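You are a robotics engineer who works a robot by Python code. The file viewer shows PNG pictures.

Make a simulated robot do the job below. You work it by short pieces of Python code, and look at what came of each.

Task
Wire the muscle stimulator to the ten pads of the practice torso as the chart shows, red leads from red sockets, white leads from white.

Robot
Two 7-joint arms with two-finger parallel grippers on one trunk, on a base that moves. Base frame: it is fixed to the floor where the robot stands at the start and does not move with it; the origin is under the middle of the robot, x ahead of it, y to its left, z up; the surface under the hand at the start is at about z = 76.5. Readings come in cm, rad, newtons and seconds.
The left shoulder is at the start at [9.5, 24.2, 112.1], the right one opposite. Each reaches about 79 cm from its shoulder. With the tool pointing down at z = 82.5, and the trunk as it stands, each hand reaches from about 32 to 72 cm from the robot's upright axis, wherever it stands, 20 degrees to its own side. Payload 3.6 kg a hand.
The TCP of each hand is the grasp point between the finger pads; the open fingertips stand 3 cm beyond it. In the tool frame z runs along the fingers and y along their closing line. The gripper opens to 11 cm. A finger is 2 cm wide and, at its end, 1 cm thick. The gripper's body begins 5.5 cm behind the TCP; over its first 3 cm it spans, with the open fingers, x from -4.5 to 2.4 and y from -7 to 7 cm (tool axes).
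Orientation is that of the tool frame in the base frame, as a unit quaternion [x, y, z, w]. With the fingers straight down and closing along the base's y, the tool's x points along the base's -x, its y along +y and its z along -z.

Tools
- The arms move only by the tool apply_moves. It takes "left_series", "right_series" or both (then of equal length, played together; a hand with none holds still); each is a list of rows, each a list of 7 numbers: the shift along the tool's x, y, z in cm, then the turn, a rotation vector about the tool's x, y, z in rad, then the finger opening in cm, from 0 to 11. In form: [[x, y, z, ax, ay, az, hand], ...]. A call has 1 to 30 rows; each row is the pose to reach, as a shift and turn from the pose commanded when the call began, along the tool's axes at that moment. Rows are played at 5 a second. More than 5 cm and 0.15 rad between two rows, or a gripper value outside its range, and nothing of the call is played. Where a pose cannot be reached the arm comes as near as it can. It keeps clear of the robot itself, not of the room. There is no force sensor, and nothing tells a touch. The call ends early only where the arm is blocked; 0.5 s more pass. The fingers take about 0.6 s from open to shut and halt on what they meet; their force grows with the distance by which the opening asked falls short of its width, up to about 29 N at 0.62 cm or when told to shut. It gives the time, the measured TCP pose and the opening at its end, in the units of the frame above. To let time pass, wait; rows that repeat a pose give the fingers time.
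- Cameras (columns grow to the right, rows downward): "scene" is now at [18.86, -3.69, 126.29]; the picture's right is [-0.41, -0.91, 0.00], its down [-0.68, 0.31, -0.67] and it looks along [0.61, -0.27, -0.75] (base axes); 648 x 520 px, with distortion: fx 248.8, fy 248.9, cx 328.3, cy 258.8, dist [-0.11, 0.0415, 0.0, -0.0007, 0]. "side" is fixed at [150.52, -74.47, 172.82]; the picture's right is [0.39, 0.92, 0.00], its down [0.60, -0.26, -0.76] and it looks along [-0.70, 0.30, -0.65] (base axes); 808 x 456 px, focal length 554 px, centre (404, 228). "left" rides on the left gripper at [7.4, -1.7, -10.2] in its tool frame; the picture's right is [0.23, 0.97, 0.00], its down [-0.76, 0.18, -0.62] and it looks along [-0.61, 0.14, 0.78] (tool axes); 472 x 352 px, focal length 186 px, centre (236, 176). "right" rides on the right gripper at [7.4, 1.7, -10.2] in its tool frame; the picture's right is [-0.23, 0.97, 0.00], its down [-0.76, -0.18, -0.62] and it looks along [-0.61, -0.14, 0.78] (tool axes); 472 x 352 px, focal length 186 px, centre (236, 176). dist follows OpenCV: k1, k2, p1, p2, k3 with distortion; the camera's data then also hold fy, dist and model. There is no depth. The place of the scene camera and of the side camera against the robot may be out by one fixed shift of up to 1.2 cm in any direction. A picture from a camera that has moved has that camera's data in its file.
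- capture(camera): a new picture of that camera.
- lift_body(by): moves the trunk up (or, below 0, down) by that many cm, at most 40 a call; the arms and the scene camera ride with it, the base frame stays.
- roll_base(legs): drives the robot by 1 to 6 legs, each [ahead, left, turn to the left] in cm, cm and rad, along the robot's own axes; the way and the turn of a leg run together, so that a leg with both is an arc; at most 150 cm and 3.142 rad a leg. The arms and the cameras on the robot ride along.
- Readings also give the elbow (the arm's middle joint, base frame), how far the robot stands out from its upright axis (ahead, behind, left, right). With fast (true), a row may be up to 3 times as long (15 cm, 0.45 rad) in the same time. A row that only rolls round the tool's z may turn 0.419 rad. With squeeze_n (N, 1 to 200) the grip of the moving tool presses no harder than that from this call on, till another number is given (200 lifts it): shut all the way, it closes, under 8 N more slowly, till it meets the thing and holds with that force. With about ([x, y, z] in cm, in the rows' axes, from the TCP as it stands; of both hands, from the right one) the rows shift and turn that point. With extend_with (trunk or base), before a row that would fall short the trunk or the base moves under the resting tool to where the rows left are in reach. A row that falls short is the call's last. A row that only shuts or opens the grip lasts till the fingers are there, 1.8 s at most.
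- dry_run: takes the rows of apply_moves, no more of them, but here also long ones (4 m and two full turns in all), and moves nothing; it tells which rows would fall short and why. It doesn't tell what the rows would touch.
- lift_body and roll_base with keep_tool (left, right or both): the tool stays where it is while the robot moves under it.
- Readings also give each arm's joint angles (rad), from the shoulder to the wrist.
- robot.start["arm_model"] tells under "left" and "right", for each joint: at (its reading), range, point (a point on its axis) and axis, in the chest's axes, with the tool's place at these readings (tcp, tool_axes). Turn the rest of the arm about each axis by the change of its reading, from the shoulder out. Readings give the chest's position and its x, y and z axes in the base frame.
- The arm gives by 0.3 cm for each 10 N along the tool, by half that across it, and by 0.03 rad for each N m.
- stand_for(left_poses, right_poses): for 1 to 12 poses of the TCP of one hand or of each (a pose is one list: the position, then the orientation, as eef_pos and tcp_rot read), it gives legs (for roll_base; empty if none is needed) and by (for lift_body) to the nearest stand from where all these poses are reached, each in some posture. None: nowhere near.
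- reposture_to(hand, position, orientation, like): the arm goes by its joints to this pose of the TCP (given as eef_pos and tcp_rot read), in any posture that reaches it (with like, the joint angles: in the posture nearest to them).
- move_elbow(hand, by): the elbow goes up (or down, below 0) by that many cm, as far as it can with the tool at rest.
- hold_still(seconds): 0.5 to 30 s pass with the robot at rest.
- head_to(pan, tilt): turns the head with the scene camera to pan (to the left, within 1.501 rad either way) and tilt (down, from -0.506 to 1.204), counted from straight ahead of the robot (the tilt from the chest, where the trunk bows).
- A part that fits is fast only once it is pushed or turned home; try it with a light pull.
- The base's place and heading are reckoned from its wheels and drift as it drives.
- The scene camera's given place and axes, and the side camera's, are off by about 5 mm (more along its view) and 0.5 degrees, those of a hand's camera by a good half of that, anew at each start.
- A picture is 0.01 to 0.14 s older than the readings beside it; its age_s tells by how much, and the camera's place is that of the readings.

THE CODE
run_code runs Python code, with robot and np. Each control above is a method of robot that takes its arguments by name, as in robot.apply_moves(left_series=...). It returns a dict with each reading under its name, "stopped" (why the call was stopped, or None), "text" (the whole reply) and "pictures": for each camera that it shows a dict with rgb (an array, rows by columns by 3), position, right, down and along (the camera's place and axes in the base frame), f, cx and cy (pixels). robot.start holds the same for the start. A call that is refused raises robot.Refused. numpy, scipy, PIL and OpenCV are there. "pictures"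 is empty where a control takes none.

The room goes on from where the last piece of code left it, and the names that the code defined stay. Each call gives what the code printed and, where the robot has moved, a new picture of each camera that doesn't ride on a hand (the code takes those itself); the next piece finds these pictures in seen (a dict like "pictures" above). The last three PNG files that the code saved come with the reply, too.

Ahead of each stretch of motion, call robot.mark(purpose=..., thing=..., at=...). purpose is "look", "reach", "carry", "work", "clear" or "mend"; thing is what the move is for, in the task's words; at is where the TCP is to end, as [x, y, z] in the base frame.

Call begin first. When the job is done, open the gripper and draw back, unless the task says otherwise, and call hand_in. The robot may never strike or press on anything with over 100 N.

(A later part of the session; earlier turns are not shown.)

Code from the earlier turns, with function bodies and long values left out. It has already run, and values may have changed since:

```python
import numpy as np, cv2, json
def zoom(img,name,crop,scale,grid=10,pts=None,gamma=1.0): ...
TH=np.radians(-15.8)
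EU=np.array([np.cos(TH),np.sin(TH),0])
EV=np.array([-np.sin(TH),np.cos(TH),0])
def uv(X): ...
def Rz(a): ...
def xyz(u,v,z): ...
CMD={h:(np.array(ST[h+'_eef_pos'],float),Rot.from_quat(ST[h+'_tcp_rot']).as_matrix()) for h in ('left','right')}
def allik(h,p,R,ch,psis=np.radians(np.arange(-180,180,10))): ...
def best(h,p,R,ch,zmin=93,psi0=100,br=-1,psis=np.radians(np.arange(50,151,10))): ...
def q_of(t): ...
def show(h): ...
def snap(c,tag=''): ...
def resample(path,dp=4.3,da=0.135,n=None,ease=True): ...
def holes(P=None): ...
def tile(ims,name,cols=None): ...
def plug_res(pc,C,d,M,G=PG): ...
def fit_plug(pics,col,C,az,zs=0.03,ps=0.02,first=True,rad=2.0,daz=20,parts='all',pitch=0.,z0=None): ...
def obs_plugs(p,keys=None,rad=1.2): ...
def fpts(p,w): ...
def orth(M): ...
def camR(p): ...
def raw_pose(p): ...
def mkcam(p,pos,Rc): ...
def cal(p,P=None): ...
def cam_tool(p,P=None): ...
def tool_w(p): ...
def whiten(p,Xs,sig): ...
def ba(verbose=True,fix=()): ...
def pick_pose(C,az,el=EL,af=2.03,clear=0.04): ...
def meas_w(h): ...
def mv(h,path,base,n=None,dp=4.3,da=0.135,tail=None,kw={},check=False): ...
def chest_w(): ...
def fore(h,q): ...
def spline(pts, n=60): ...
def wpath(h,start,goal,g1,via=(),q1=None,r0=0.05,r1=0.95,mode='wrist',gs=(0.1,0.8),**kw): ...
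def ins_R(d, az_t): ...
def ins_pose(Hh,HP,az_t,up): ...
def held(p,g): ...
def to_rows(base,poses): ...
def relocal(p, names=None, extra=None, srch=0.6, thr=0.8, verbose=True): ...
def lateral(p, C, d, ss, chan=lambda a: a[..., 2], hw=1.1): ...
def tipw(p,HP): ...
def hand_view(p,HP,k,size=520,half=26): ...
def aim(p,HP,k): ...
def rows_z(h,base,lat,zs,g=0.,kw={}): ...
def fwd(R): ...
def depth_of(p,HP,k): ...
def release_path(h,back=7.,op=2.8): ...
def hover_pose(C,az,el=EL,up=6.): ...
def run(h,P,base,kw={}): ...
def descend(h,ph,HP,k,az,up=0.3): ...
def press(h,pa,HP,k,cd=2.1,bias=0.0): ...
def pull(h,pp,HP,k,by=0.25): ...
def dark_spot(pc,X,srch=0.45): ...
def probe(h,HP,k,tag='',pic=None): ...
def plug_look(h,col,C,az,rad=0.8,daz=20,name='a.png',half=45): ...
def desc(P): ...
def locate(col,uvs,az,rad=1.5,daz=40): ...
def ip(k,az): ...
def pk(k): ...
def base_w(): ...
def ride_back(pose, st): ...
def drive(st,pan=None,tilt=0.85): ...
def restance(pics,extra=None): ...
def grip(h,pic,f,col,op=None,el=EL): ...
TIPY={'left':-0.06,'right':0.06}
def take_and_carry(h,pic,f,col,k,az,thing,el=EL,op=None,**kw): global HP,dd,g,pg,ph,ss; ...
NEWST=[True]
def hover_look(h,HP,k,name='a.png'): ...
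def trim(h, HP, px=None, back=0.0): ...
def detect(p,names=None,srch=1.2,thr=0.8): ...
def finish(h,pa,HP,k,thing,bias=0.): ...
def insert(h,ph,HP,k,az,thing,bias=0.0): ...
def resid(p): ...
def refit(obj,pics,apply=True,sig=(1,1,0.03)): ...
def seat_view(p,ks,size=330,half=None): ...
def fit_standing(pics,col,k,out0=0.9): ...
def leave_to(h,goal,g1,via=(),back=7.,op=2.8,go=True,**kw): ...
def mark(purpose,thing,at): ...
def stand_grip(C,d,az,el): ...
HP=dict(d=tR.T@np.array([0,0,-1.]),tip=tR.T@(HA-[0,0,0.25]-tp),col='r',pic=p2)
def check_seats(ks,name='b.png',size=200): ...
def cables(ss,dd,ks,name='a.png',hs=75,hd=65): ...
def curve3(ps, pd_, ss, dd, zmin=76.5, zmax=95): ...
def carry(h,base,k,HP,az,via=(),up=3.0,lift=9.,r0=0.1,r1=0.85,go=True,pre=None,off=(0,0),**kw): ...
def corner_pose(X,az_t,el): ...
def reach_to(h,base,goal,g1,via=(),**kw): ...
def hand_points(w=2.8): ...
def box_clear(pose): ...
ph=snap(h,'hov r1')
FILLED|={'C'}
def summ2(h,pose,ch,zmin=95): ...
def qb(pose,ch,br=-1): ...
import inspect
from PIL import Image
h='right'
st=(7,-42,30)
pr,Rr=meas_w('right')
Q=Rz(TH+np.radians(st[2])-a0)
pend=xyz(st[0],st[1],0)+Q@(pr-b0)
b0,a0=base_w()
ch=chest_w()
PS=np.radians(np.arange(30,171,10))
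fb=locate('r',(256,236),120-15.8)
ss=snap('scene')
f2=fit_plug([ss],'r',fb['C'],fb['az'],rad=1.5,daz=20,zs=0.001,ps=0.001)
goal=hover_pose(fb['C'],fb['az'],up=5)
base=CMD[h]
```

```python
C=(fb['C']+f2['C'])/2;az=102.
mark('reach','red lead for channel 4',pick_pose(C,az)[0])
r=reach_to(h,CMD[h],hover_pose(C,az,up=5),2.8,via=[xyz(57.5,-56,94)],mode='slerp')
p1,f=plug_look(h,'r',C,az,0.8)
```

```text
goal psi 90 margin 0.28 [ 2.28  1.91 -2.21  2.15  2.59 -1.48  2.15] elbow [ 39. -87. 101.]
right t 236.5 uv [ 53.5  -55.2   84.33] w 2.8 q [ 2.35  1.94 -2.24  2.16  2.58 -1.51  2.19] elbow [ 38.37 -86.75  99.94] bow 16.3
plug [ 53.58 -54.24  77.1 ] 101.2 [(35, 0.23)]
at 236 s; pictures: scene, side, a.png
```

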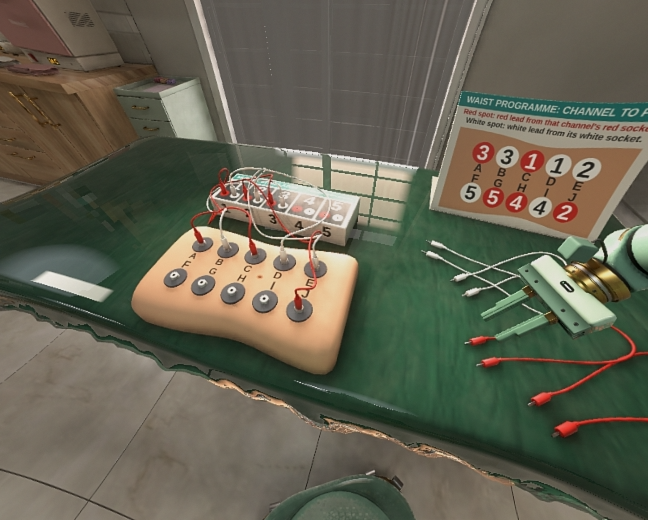

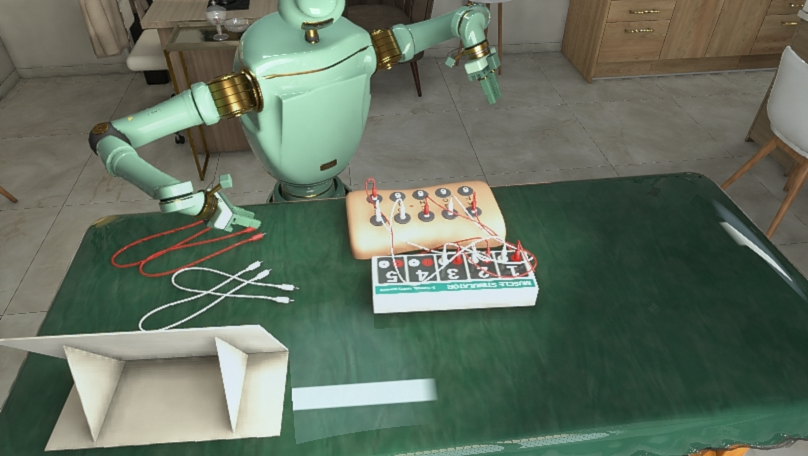

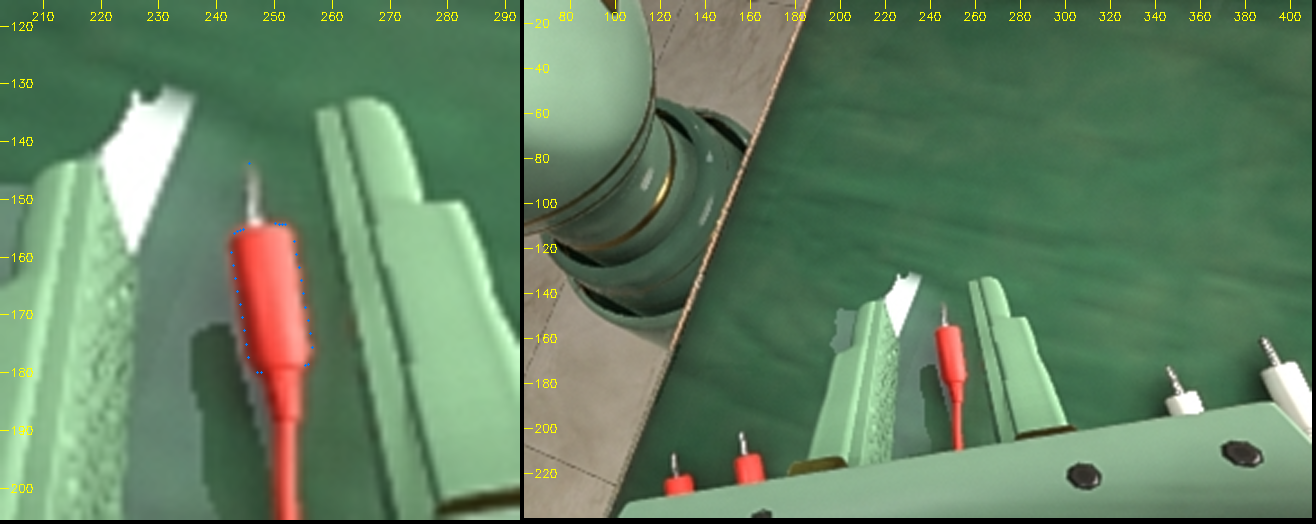

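```python
def lowpts(h,p,R):
    s=1 if h=='right' else -1
    pts=[(x,y,z) for x in(-4.5,2.4) for y in(-7,7) for z in(-5.5,-8.5)]+[(8.9,s*1.7,-10.2),(7.4,s*1.7,-8.7),(1.47,0,5.05)]
    X=np.array([p+R@np.array(q) for q in pts]);return X[np.argmin(X[:,2])],X[-1],X[np.argmin(X[:-1,2])]
def preview(h,base,k,az,via,pre=None,up=2.5,lift=9,r1=0.8,r0=0.1,off=(0,0),**kw):
    goal=ins_pose(holes()[k]+xyz(*off,0),HP,az,up)
    pre=[goal[0]+[0,0,3.5]-3*fwd(goal[1])] if pre is None else [goal[0]+xyz(*v) for v in pre]
    path=wpath(h,(*base,0.),goal,0.,via=[base[0]+[0,0,lift],*via,*pre],r0=r0,r1=r1,**kw);P=resample(path);print(len(P),'rows')
    for p,R,_ in P[::2]+[P[-1]]:
        a,b,c=lowpts(h,p,R);print(uv(p).round(0),'tip',uv(b).round(0),'body low',uv(c).round(0),'z',np.round([R[:,2]@EU,R[:,2]@EV,R[2,2]],2),'x',np.round([R[:,0]@EU,R[:,0]@EV,R[2,0]],2))
preview(h,pick_pose(f['C'],f['az'],42),'r4',65,[xyz(59,-41,95)])
```

```text
goal psi 100 margin 0.79 [ 1.94  0.49 -1.77  1.43  1.59 -0.87  0.71] elbow [ 61. -54. 108.]
24 rows
[ 54. -56.  82.] tip [ 52. -52.  80.] body low [ 51. -66.  82.] z [-0.34  0.66 -0.67] x [-0.3   0.6   0.74]
[ 55. -55.  88.] tip [ 53. -51.  85.] body low [ 53. -65.  88.] z [-0.3   0.63 -0.72] x [-0.45  0.57  0.69]
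[ 56. -52.  90.] tip [ 53. -49.  87.] body low [ 55. -62.  90.] z [-0.23  0.58 -0.78] x [-0.67  0.48  0.56]
[ 57. -48.  92.] tip [ 55. -45.  88.] body low [ 58. -58.  92.] z [-0.15  0.55 -0.82] x [-0.84  0.36  0.4 ]
[ 58. -45.  93.] tip [ 56. -42.  89.] body low [ 61. -54.  94.] z [-0.07  0.52 -0.85] x [-0.95  0.21  0.21]
[ 59. -41.  95.] tip [ 58. -38.  90.] body low [ 63. -50.  96.] z [ 0.01  0.51 -0.86] x [-1.    0.04  0.02]
[ 61. -37.  95.] tip [ 60. -35.  90.] body low [ 60. -46.  96.] z [ 0.08  0.51 -0.86] x [-0.97 -0.14 -0.17]
[ 63. -33.  94.] tip [ 62. -31.  90.] body low [ 63. -43.  95.] z [ 0.15  0.52 -0.84] x [-0.88 -0.31 -0.35]
[ 65. -30.  94.] tip [ 65. -28.  89.] body low [ 66. -39.  95.] z [ 0.21  0.54 -0.82] x [-0.73 -0.47 -0.5 ]
[ 67. -26.  94.] tip [ 67. -24.  89.] body low [ 70. -35.  96.] z [ 0.25  0.57 -0.78] x [-0.53 -0.6  -0.61]
[ 69. -22.  93.] tip [ 70. -20.  89.] body low [ 62. -32.  95.] z [ 0.28  0.6  -0.75] x [-0.32 -0.68 -0.67]
[ 72. -16.  91.] tip [ 73. -13.  86.] body low [ 66. -25.  92.] z [ 0.28  0.6  -0.75] x [-0.32 -0.68 -0.67]
[ 73. -14.  90.] tip [ 74. -12.  85.] body low [ 66. -24.  91.] z [ 0.28  0.6  -0.75] x [-0.32 -0.68 -0.67]
at 236 s; pictures: none, as the robot has not moved
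```

```python
ok=take_and_carry(h,p1,f,'r','r4',65,'red lead to red socket 4',el=42,via=[xyz(59,-41,96)],up=2.5,r1=0.8)
```

```text
w 1.05 tool-cmd [-0.01 -0.06 -0.03] C [-0.24  0.05  2.92] d [0.667, -0.001, 0.745] tip [1.56 0.05 4.92] [(25, 0.42)] moved [ 0.03 -0.05 -0.  ]
goal psi 100 margin 0.79 [ 1.95  0.49 -1.77  1.43  1.59 -0.87  0.7 ] elbow [ 61. -54. 108.]
right t 243.9 uv [ 71.9  -13.79  89.27] w 1.05 q [ 1.89  0.5  -1.71  1.42  1.56 -0.91  0.7 ] elbow [ 60.36 -53.29 106.86] bow 16.0
stance 5 [0.518, -0.501, -0.003] n [3] rms 0.81 base [  7.4  -42.89] 30.3
relocal right 3 fix [-0.005, 0.01, 0.04, 0.0, -0.0, -0.0] rms 0.26
hole-tip: ahead -0.18 left -0.35 down 2.35 axis tilt deg [-0.3  0. ]
side offs [-0.08  0.27  0.55  0.69  0.62] widths [0.8  1.17 0.86 0.83 0.96]
at 244 s; pictures: scene, side, a.png
```

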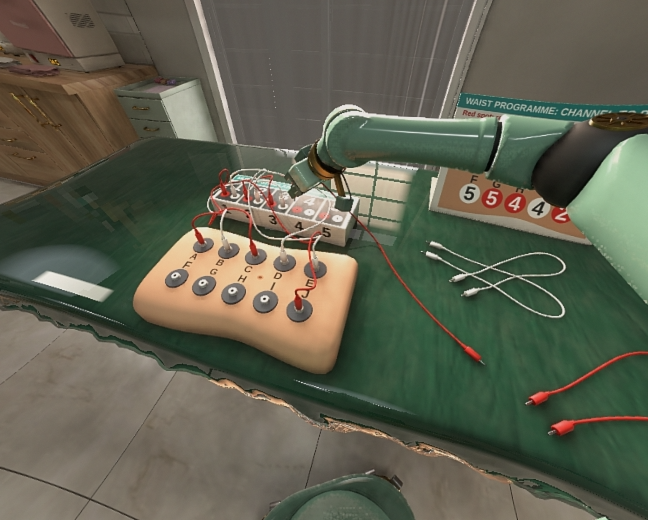

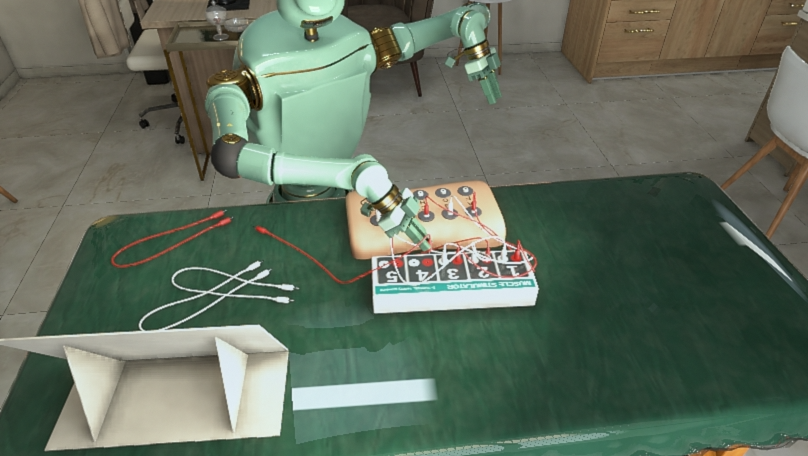

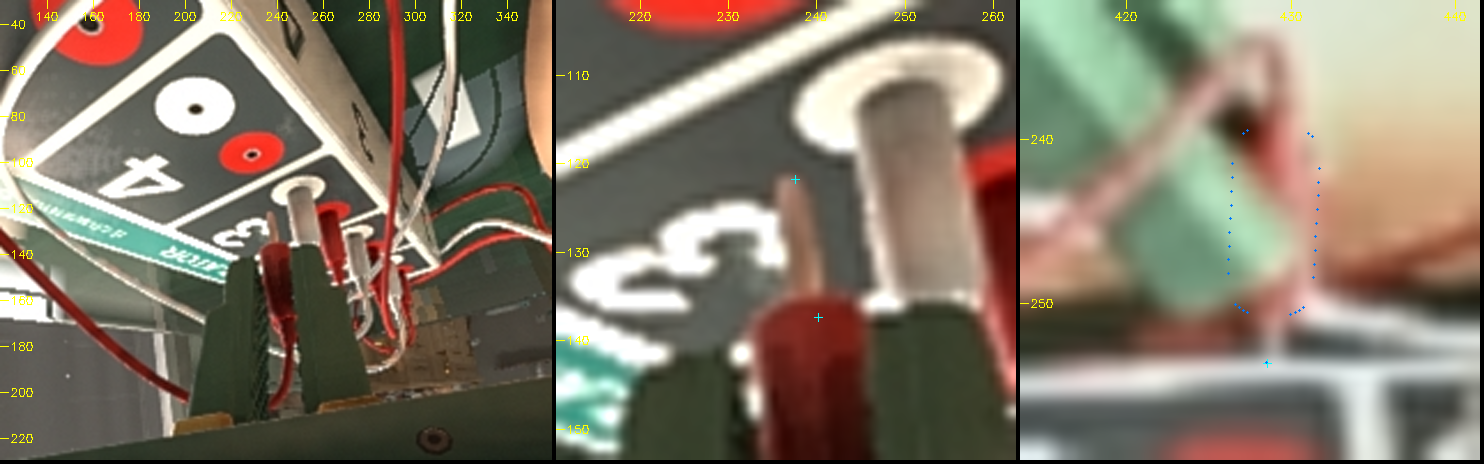

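```python
trim(h,HP,(236.8,121.8));TIPY['right']=0.0
res_=insert(h,ph,HP,'r4',65,'red plug into red socket 4')
```

```text
trim [ 0.01 -0.06 -0.  ]
above  t 245.0 depth -0.31 cmd-depth -0.30 ahead -0.10 left -0.01 tilt -0.00 -0.22 ['r4', 'w4', 'r5', 'w5'] [-0.39 -0.26]
press  t 246.8 depth 1.44 cmd-depth 2.06 ahead -0.08 left -0.04 tilt 1.01 -0.03 ['w4', 'w5'] 
pull   t 247.4 depth 1.45 cmd-depth 1.23 ahead -0.06 left -0.04 tilt 0.01 0.08 ['w4', 'r5', 'w5']
at 247 s; pictures: scene, side, a.png
```

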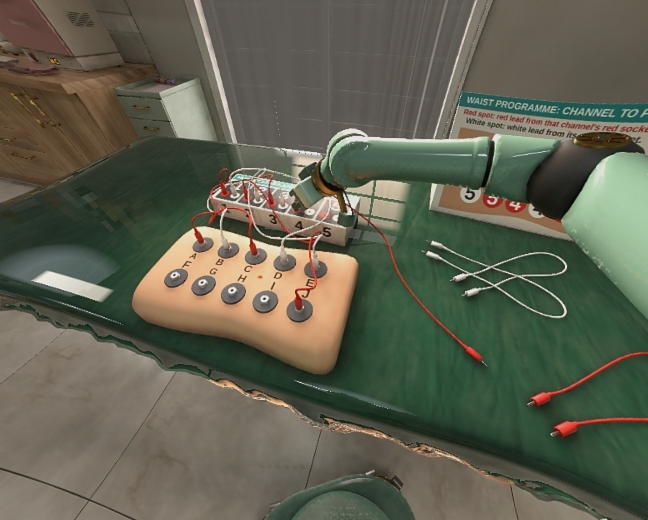

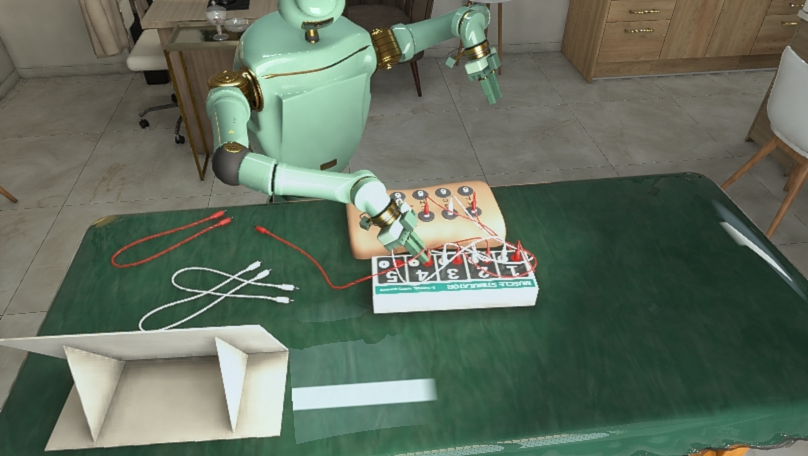

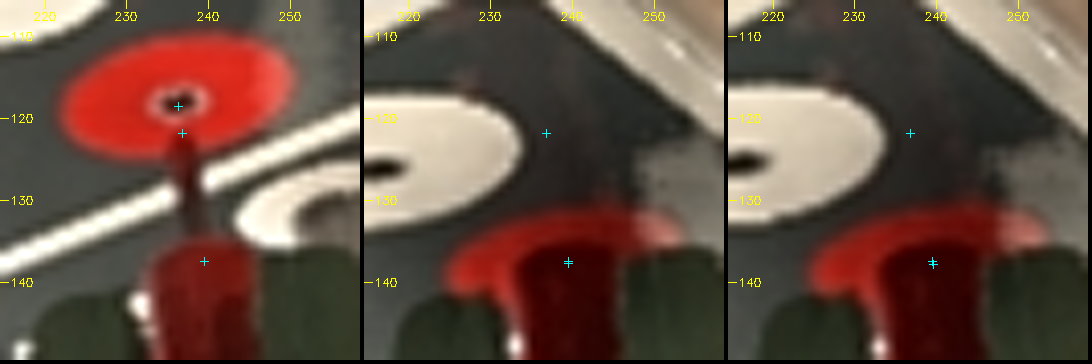

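```python
FILLED|={'r4'}
fb=locate('r',(262,230),235-15.8)
ss=snap('scene');f2=fit_plug([ss],'r',fb['C'],fb['az'],rad=1.5,daz=20,zs=0.001,ps=0.001);print('scene',uv(f2['C']),f2['az'],f2['rms'])
dd=snap('side');p=snap(h)
tile([zoom(dd['rgb'],None,(240,170,460,310),3.6,20),zoom(p['rgb'],None,(0,0,472,352),1.43,40)],'a.png')
ch=chest_w()
for el in(42,):
    goal=pick_pose(f2['C'],f2['az'],el)
    for t in allik(h,*goal,ch,np.radians(np.arange(50,171,20))):
        if t[3][2]>88 and t[1]>0.03: print(el,t[0],round(t[1],2),t[2],uv(t[3]).round(0))
for az in(0,15,30,45):
    t=best(h,*ip('H',az),ch);print('H',az,t[0],round(t[1],2),t[2],uv(t[3]).round(0))
show(h)
```

```text
side plug [ 50.34 -53.23  77.1 ] 209.6 [(29, 0.32)]
scene [ 50.45 -52.86  77.1 ] 218.0288189825736 [(35, 0.36)]
42 90 0.09 [ 1.48  0.94 -1.57  2.   -2.57  2.77  2.69] [ 58. -68.  98.]
42 110 0.17 [ 1.92  0.87 -2.13  2.    2.69 -2.17  1.43] [ 60. -65. 106.]
42 130 0.03 [ 2.2   0.67 -2.53  2.    2.65 -1.78  1.09] [ 60. -61. 112.]
42 130 0.09 [-0.94  2.47  0.61  2.    2.65 -1.78  1.09] [ 60. -61. 112.]
H 0 130 0.02 [ 2.24 -0.38 -2.05  1.52  2.04 -1.83  2.97] [ 46. -32. 115.]
H 15 120 0.15 [ 2.15 -0.23 -1.96  1.71  1.79 -1.85  2.85] [ 50. -34. 113.]
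H 30 100 0.36 [ 1.91 -0.05 -1.77  1.87  1.55 -2.01  2.64] [ 54. -38. 107.]
H 45 100 0.48 [ 1.92  0.08 -1.79  1.99  1.35 -1.76  2.32] [ 57. -41. 107.]
right t 247.4 uv [ 72.21 -14.04  85.5 ] w 1.05 q [ 1.84  0.5  -1.74  1.42  1.49 -0.83  0.69] elbow [ 60.8  -53.64 105.1 ] bow 16.2
at 247 s; pictures: a.png
```

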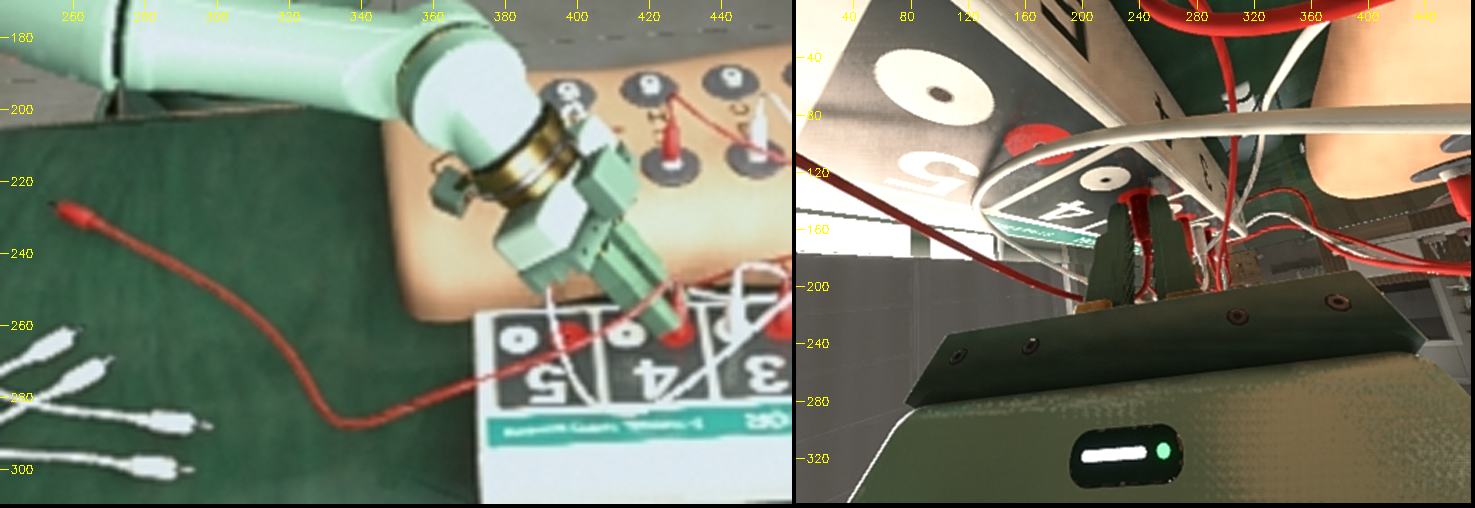

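```python
C=(fb['C']+f2['C'])/2;az=215.
mark('reach','other plug of the red lead 4',pick_pose(C,az)[0])
r=leave_to(h,hover_pose(C,az,up=5),2.8,via=[xyz(63,-32,96),xyz(55,-46,91)],op=2.2,back=8,psis=np.radians(np.arange(90,131,5)))
if r: p1,f=plug_look(h,'r',C,az,0.8)
```

```text
goal psi 125 margin 0.06 [ 2.32  0.77 -2.48  2.05  2.8  -1.95  1.21] elbow [ 59. -64. 114.]
DRY right hand would fall short: row 25, 26, 27, 28 (row 25: joint 5 at its end (1 is at the shoulder); short by 1.1 cm and 0.052 rad; another posture of the arm reaches the last pose; with extend_with the robot looks for a place from which the rows are in reach)
at 247 s; pictures: scene, side
```

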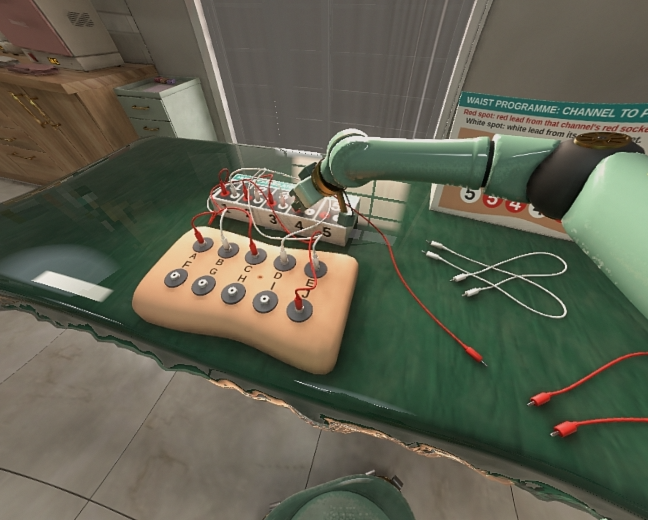

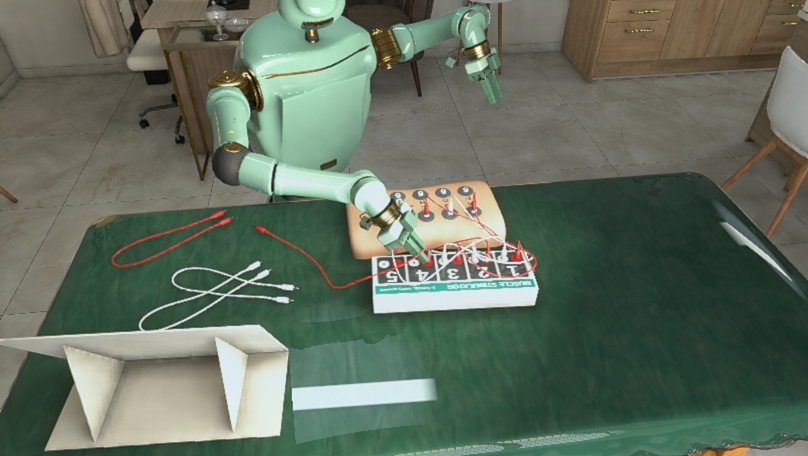

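```python
PS=np.radians(np.arange(80,151,5))
for el in(42,46,50,55):
    for up in(0,3,5,8):
        t=best(h,*hover_pose(C,az,el=el,up=up),ch,psis=PS)
        print(el,up,None if t is None else (t[0],round(t[1],2),t[2],uv(t[3]).round(0)))
print(robot.start['arm_model']['right'] if False else [j['range'] for j in robot.start['arm_model']['right']['joints']] if 'joints' in robot.start['arm_model']['right'] else robot.start['arm_model']['right'].keys())
```

```text
42 0 (120, np.float64(0.2), array([ 2.09,  0.8 , -2.35,  1.99,  2.67, -1.95,  1.26]), array([ 60., -64., 109.]))
42 3 (120, np.float64(0.11), array([ 2.18,  0.81, -2.37,  2.03,  2.75, -2.  ,  1.29]), array([ 60., -65., 111.]))
42 5 (125, np.float64(0.06), array([ 2.32,  0.77, -2.48,  2.05,  2.8 , -1.95,  1.21]), array([ 59., -64., 114.]))
42 8 None
46 0 (115, np.float64(0.26), array([ 2.05,  0.88, -2.27,  2.04,  2.6 , -1.97,  1.31]), array([ 60., -66., 108.]))
46 3 (115, np.float64(0.17), array([ 2.15,  0.89, -2.29,  2.08,  2.69, -2.03,  1.34]), array([ 60., -67., 110.]))
46 5 (120, np.float64(0.12), array([ 2.3 ,  0.84, -2.41,  2.1 ,  2.74, -1.96,  1.27]), array([ 59., -66., 113.]))
46 8 (125, np.float64(0.03), array([ 2.47,  0.79, -2.51,  2.12,  2.83, -1.93,  1.2 ]), array([ 58., -65., 117.]))
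50 0 (110, np.float64(0.32), array([ 2.  ,  0.95, -2.17,  2.09,  2.55, -2.01,  1.37]), array([ 59., -68., 107.]))
50 3 (115, np.float64(0.24), array([ 2.2 ,  0.92, -2.31,  2.13,  2.62, -1.95,  1.31]), array([ 59., -68., 111.]))
50 5 (115, np.float64(0.17), array([ 2.27,  0.92, -2.32,  2.15,  2.69, -1.99,  1.33]), array([ 59., -68., 112.]))
50 8 (125, np.float64(0.1), array([-0.62,  2.33,  0.6 ,  2.17,  2.76, -1.86,  1.17]), array([ 57., -66., 118.]))
55 0 (100, np.float64(0.35), array([ 1.8 ,  1.06, -1.89,  2.16,  2.51, -2.15,  1.5 ]), array([ 58., -71., 104.]))
55 3 (110, np.float64(0.31), array([ 2.17,  1.  , -2.22,  2.19,  2.55, -1.97,  1.36]), array([ 58., -70., 110.]))
55 5 (110, np.float64(0.24), array([ 2.24,  1.01, -2.24,  2.21,  2.62, -2.01,  1.38]), array([ 58., -70., 111.]))
55 8 (125, np.float64(0.18), array([-0.54,  2.3 ,  0.56,  2.22,  2.68, -1.77,  1.14]), array([ 57., -68., 119.]))
dict_keys(['at', 'range', 'point', 'axis', 'slides', 'tcp', 'tool_axes'])
at 247 s; pictures: none, as the robot has not moved
```

```python
mark('reach','other plug of the red lead 4',pick_pose(C,az)[0])
r=leave_to(h,hover_pose(C,az,el=50,up=4.5),2.8,via=[xyz(63,-32,95),xyz(55.5,-46,88.5)],op=2.2,back=8,psis=np.radians(np.arange(90,121,5)))
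if r: p1,f=plug_look(h,'r',C,az,0.8)
```

```text
goal psi 115 margin 0.19 [ 2.26  0.92 -2.32  2.14  2.67 -1.98  1.33] elbow [ 59. -68. 112.]
right t 251.5 uv [ 51.24 -51.48  83.99] w 2.87 q [ 2.21  0.93 -2.29  2.13  2.67 -2.01  1.34] elbow [ 58.25 -67.75 111.34] bow 16.0
plug [ 50.53 -53.17  77.11] 217.4 [(35, 0.32)]
at 251 s; pictures: scene, side, a.png
```

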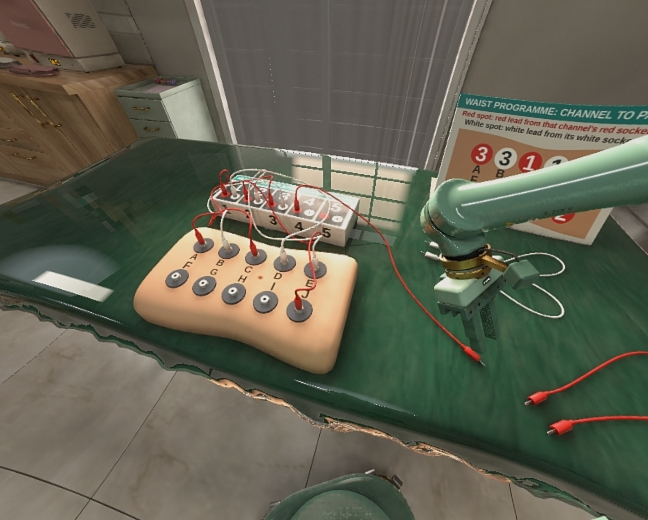

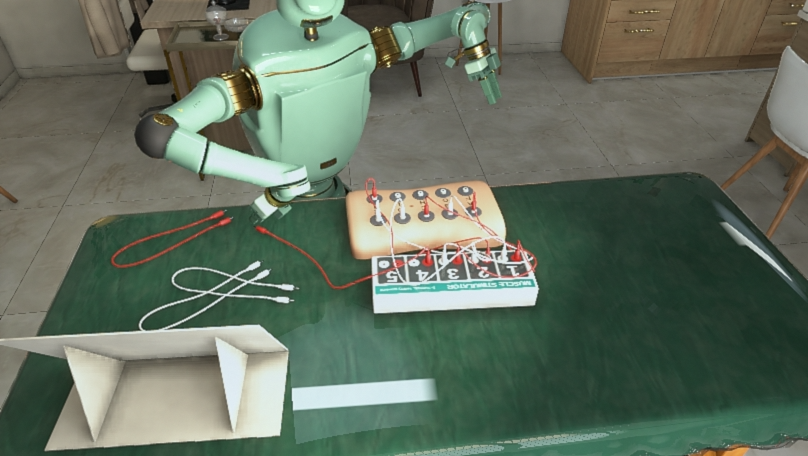

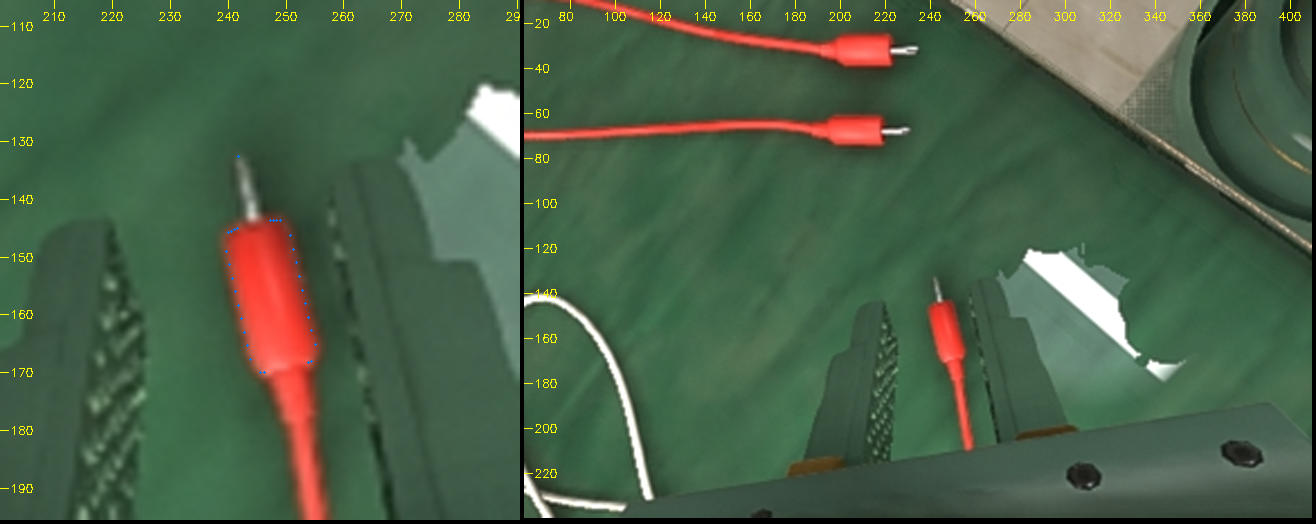

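```python
def test_carry(h,pick,k,az,via,pre=None,up=2.5,lift=9,r1=0.8,r0=0.1,off=(0,0),q1=None,**kw):
    goal=ins_pose(holes()[k]+xyz(*off,0),HP,az,up)
    pre=[goal[0]+[0,0,3.5]-3*fwd(goal[1])] if pre is None else [goal[0]+xyz(*v) for v in pre]
    path=wpath(h,(*pick,0.),goal,0.,via=[pick[0]+[0,0,lift],*via,*pre],r0=r0,r1=r1,**kw);P=resample(path);print(len(P),'rows')
    for p,R,_ in P[::3]+[P[-1]]:
        a,b,c=lowpts(h,p,R);print(uv(p).round(0),'tip',uv(b).round(0),'body low',uv(c).round(0),'z',np.round([R[:,2]@EU,R[:,2]@EV,R[2,2]],2),'x',np.round([R[:,0]@EU,R[:,0]@EV,R[2,0]],2))
    print(robot.dry_run(**{h+'_series':to_rows(CMD[h],[(*pick,0.)]+resample(path,n=29,ease=False))})['text'][:400])
test_carry(h,pick_pose(f['C'],f['az'],44),'H',40,[xyz(53,-41,99),xyz(52,-27,106),xyz(49,-15,104)],pre=[(0,0,5)],lift=6,r0=0.0,r1=0.8)
```

```text
goal psi 100 margin 0.45 [ 1.96  0.05 -1.71  1.95  1.51 -1.88  2.4 ] elbow [ 56. -41. 109.]
17 rows
[ 52. -52.  82.] tip [ 49. -55.  79.] body low [ 50. -42.  82.] z [-0.37 -0.58 -0.73] x [-0.46 -0.57  0.68]
[ 52. -46.  93.] tip [ 51. -49.  89.] body low [ 50. -36.  94.] z [-0.04 -0.48 -0.88] x [-0.61 -0.68  0.4 ]
[ 53. -37. 101.] tip [ 53. -39.  96.] body low [ 49. -28. 104.] z [ 0.24 -0.25 -0.94] x [-0.67 -0.75  0.03]
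[ 52. -26. 105.] tip [ 53. -27. 100.] body low [ 43. -23. 108.] z [ 0.43  0.07 -0.9 ] x [-0.63 -0.69 -0.35]
[ 49. -16. 103.] tip [ 51. -14.  98.] body low [ 39. -21. 105.] z [ 0.51  0.39 -0.77] x [-0.58 -0.51 -0.64]
[ 46. -12.  92.] tip [ 48. -10.  87.] body low [ 36. -18.  94.] z [ 0.51  0.43 -0.75] x [-0.57 -0.48 -0.67]
[ 46. -12.  91.] tip [ 48. -10.  86.] body low [ 36. -18.  92.] z [ 0.51  0.43 -0.75] x [-0.57 -0.48 -0.67]
every row is in reach
at 251 s; pictures: scene, side
```

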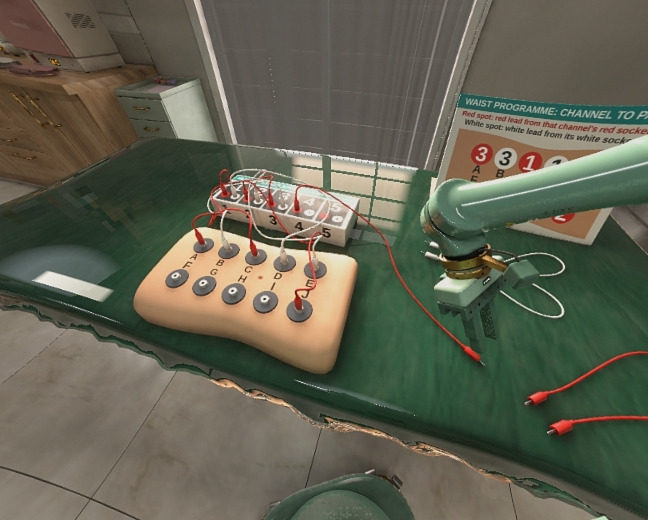

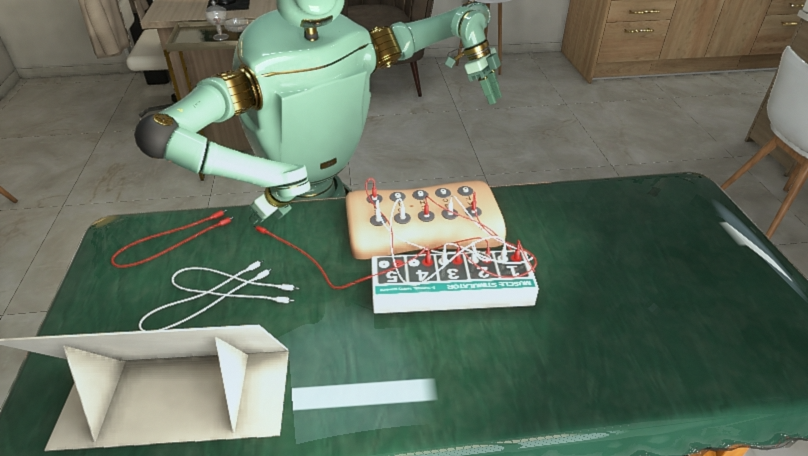

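```python
via=[xyz(52,-42,100),xyz(50,-28,111),xyz(47,-15,108)]
test_carry(h,pick_pose(f['C'],f['az'],44),'H',40,via,pre=[(0,0,6)],lift=6,r0=0.0,r1=0.75)
```

```text
goal psi 100 margin 0.45 [ 1.96  0.05 -1.71  1.95  1.51 -1.88  2.4 ] elbow [ 56. -41. 109.]
18 rows
[ 52. -52.  82.] tip [ 49. -55.  79.] body low [ 50. -42.  83.] z [-0.37 -0.58 -0.73] x [-0.45 -0.57  0.68]
[ 52. -46.  93.] tip [ 51. -50.  90.] body low [ 49. -37.  95.] z [-0.05 -0.48 -0.88] x [-0.61 -0.68  0.41]
[ 51. -38. 103.] tip [ 52. -40.  98.] body low [ 48. -29. 106.] z [ 0.23 -0.25 -0.94] x [-0.67 -0.75  0.03]
[ 50. -28. 110.] tip [ 51. -29. 105.] body low [ 41. -25. 112.] z [ 0.43  0.07 -0.9 ] x [-0.63 -0.69 -0.35]
[ 47. -17. 108.] tip [ 49. -15. 103.] body low [ 38. -23. 110.] z [ 0.51  0.4  -0.76] x [-0.57 -0.5  -0.65]
[ 46. -12.  97.] tip [ 48. -11.  92.] body low [ 37. -18.  98.] z [ 0.51  0.43 -0.75] x [-0.57 -0.48 -0.67]
[ 46. -12.  91.] tip [ 48. -10.  86.] body low [ 36. -18.  92.] z [ 0.51  0.43 -0.75] x [-0.57 -0.48 -0.67]
every row is in reach
at 251 s; pictures: scene, side
```

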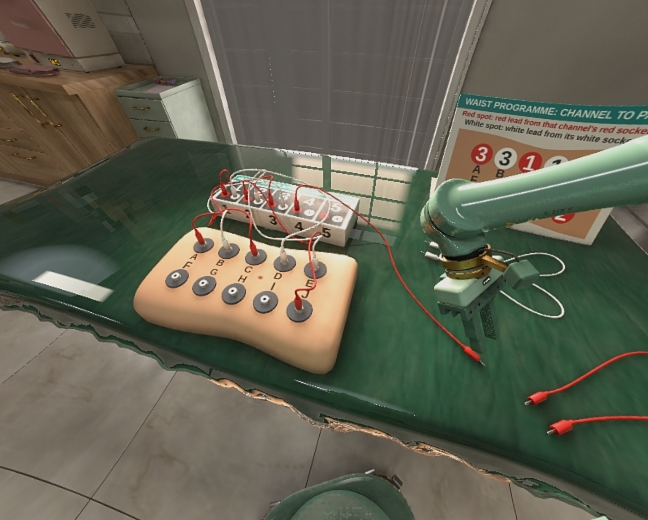

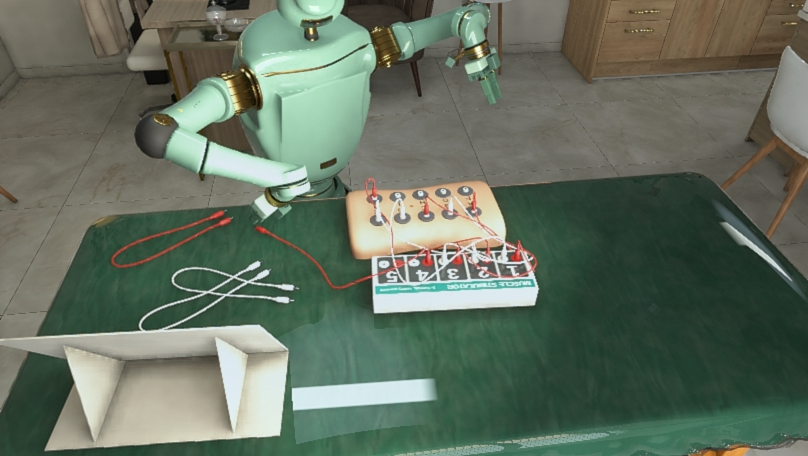

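```python
ok=take_and_carry(h,p1,f,'r','H',40,'red lead 4 to pad H',el=44,via=via,pre=[(0,0,6)],lift=6,r0=0.0,r1=0.75,up=2.5)
```

```text
w 1.06 tool-cmd [-0.03 -0.05  0.13] C [-0.31 -0.03  3.03] d [0.698, -0.027, 0.715] tip [ 1.57 -0.11  4.96] [(29, 0.54)] moved [ 0.02 -0.05 -0.01]
goal psi 100 margin 0.44 [ 1.95  0.04 -1.72  1.97  1.47 -1.91  2.44] elbow [ 56. -41. 109.]
right off by [ 0.27 -0.35  0.24] rot [0.002, -0.003, -0.001]
right t 257.2 uv [ 45.06 -11.03  90.22] w 1.06 q [ 2.23 -0.04 -1.93  1.97  1.49 -1.59  2.48] elbow [ 52.5  -39.01 116.24] bow 16.1
relocal right 4 fix [-0.074, 0.034, -0.051, -0.0, 0.001, 0.001] rms 0.09
hole-tip: ahead -0.01 left -0.48 down 2.24 axis tilt deg [-0.3 -0. ]
side offs [ 0.12  0.2   0.19  0.05 -0.01] widths [1.18 1.02 1.01 1.11 1.17]
at 257 s; pictures: scene, side, a.png
```

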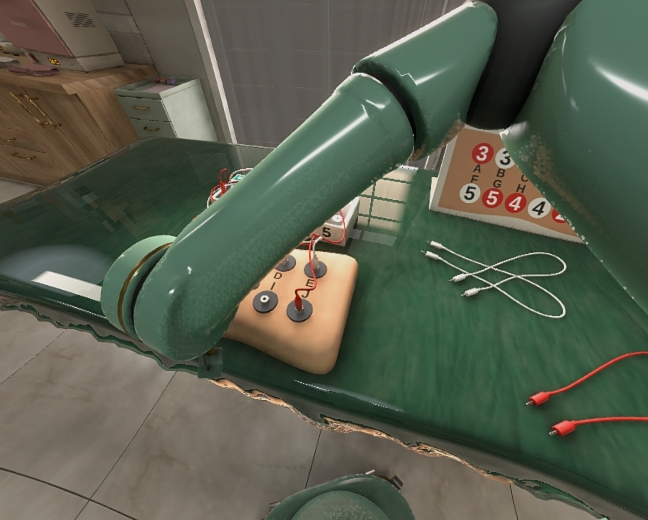

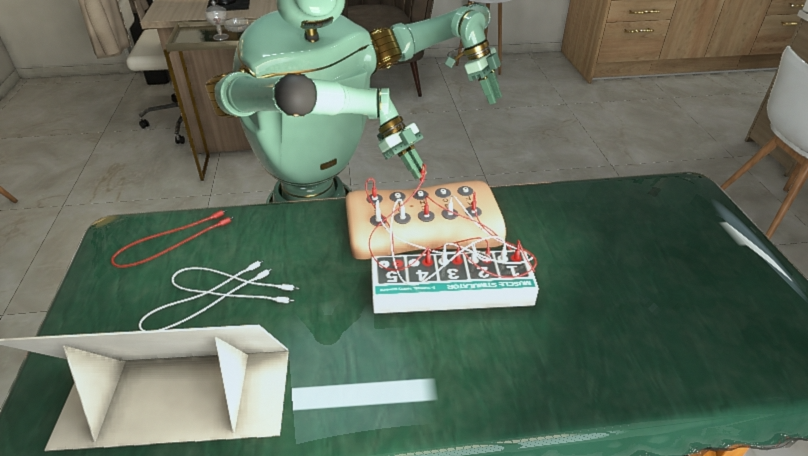

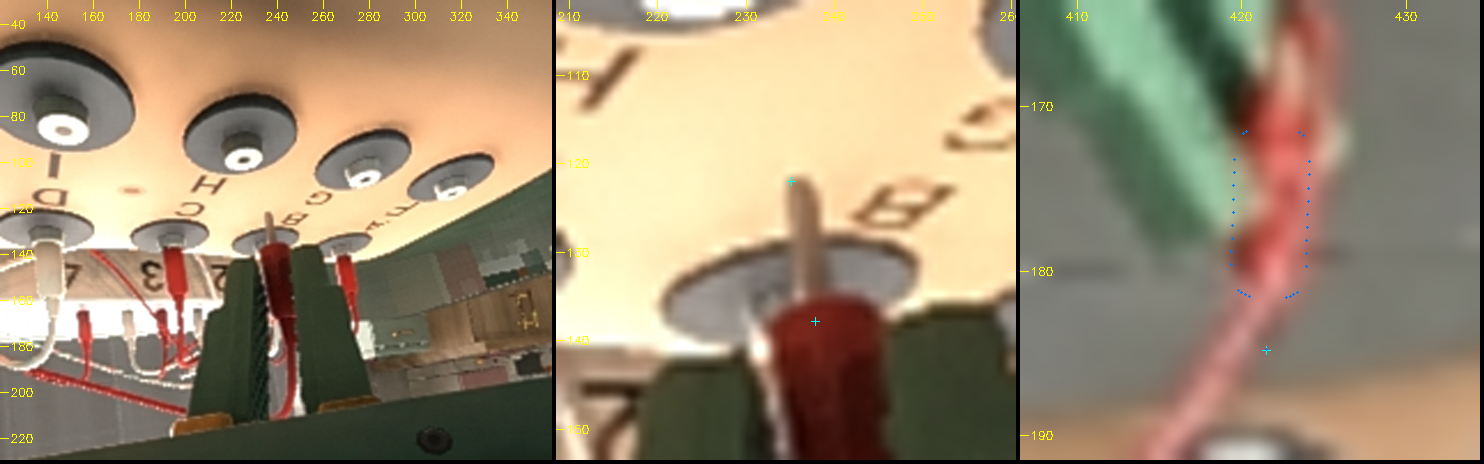

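```python
p=snap(h);show(h);print(uv(CMD[h][0]),uv(tool_w(p)[0]),uv(tool_w(ph)[0]))
print(robot.start['arm_model']['right']['range'])
print(robot.dry_run(right_series=to_rows(tool_w(p),[(*ins_pose(holes()['H'],HP,40,u_),0.) for u_ in(1.2,0.3,-1,-2.1)]))['text'])
```

```text
right t 257.2 uv [ 45.06 -11.03  90.22] w 1.06 q [ 2.23 -0.04 -1.93  1.97  1.49 -1.59  2.48] elbow [ 52.5  -39.01 116.24] bow 16.1
[ 45.93 -11.7   90.46] [ 45.74 -11.35  90.27] [ 45.65 -11.33  90.21]
[[-1.15192, 2.96706], [-0.40143, 2.56563], [-2.56563, 2.56563], [0.03491, 2.51327], [-2.86234, 2.86234], [-2.86234, 2.86234], [-3.00197, 3.00197]]
every row is in reach
at 257 s; pictures: scene, side
```

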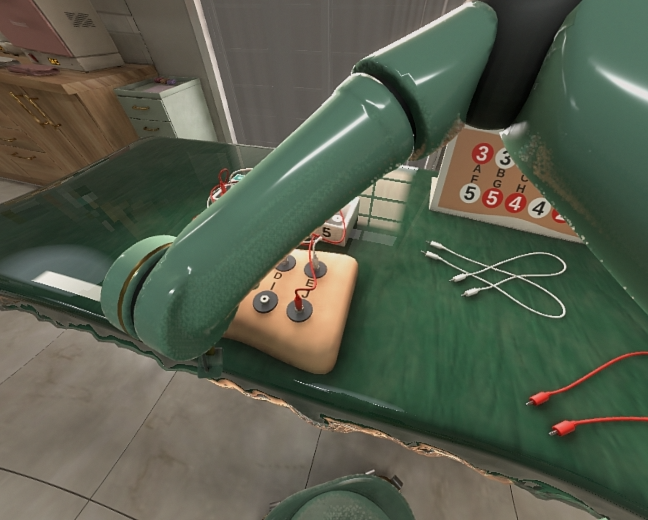

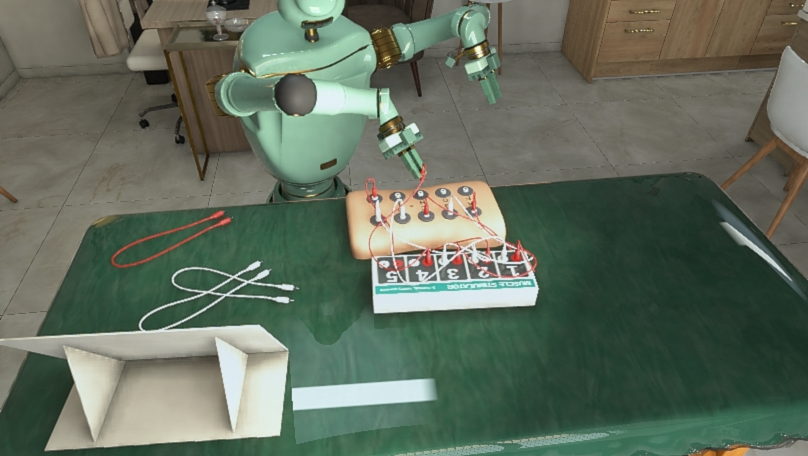

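```python
trim(h,HP,(235.8,122.1))
pa=descend(h,ph,HP,'H',40);show(h)
if np.linalg.norm(pa['err'][:2])<0.2 and pa['depth']>-0.45: res_=finish(h,pa,HP,'H','red plug into pad H')
else: tile([hand_view(pa,HP,'H',460,half=26)],'a.png')
```

```text
trim [-0.02  0.06 -0.  ]
above  t 258.3 depth -0.38 cmd-depth -0.29 ahead -0.09 left 0.21 tilt -0.24 -0.04 ['F', 'G', 'H'] [0.   0.01]
right t 258.3 uv [ 45.63 -11.5   88.26] w 1.06 q [ 2.19 -0.04 -1.96  1.98  1.43 -1.58  2.5 ] elbow [ 53.03 -39.04 114.97] bow 16.1
at 258 s; pictures: scene, side, a.png
```

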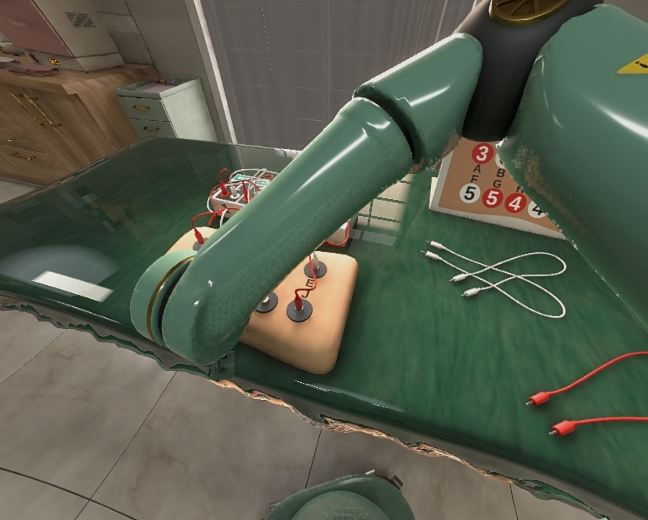

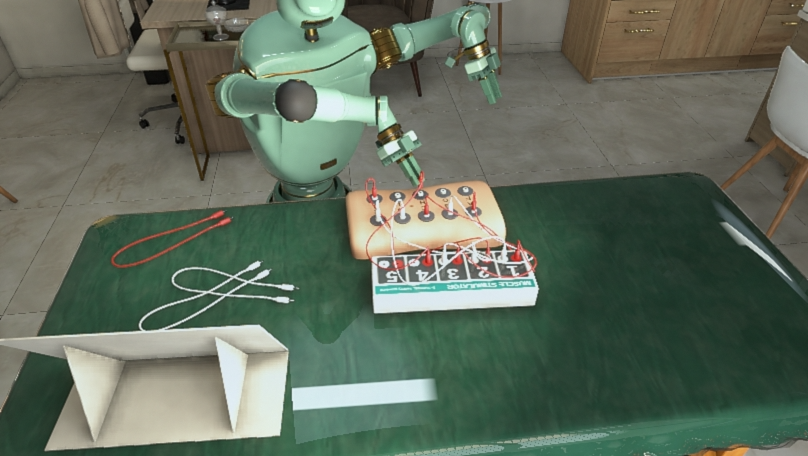

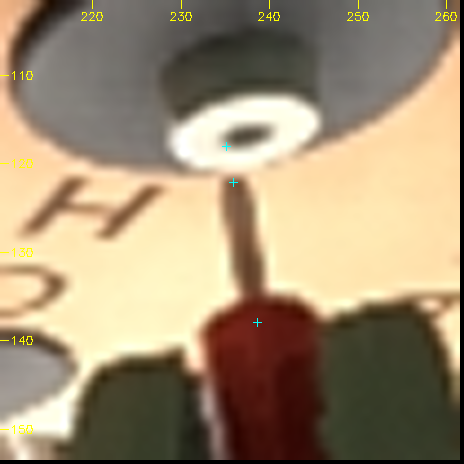

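```python
mark('work','red plug into pad H',tool_w(pa)[0]-[0,0,1.8])
b=tool_w(pa);e=pa['err'];rows_z(h,b,np.array([e[0],e[1],0])*1.1,[0.2])
pa=probe(h,HP,'H','above')
if np.linalg.norm(pa['err'][:2])<0.15: res_=finish(h,pa,HP,'H','red plug into pad H')
else: tile([hand_view(pa,HP,'H',460,half=26)],'a.png')
show(h)
```

```text
above  t 258.9 depth -0.22 cmd-depth -0.18 ahead 0.11 left -0.00 tilt -0.26 0.01 ['F', 'G', 'H'] [-0.05 -0.2 ]
press  t 260.6 depth 1.61 cmd-depth 2.04 ahead -0.63 left -0.13 tilt 1.29 0.33 ['G', 'I'] 
pull   t 261.2 depth 1.60 cmd-depth 1.38 ahead -0.59 left -0.13 tilt 0.83 0.21 ['G', 'I'] 
right t 261.2 uv [ 45.46 -11.42  86.56] w 1.06 q [ 2.15 -0.06 -2.    1.97  1.38 -1.6   2.55] elbow [ 53.13 -38.28 113.8 ] bow 16.2
at 261 s; pictures: scene, side, a.png
```

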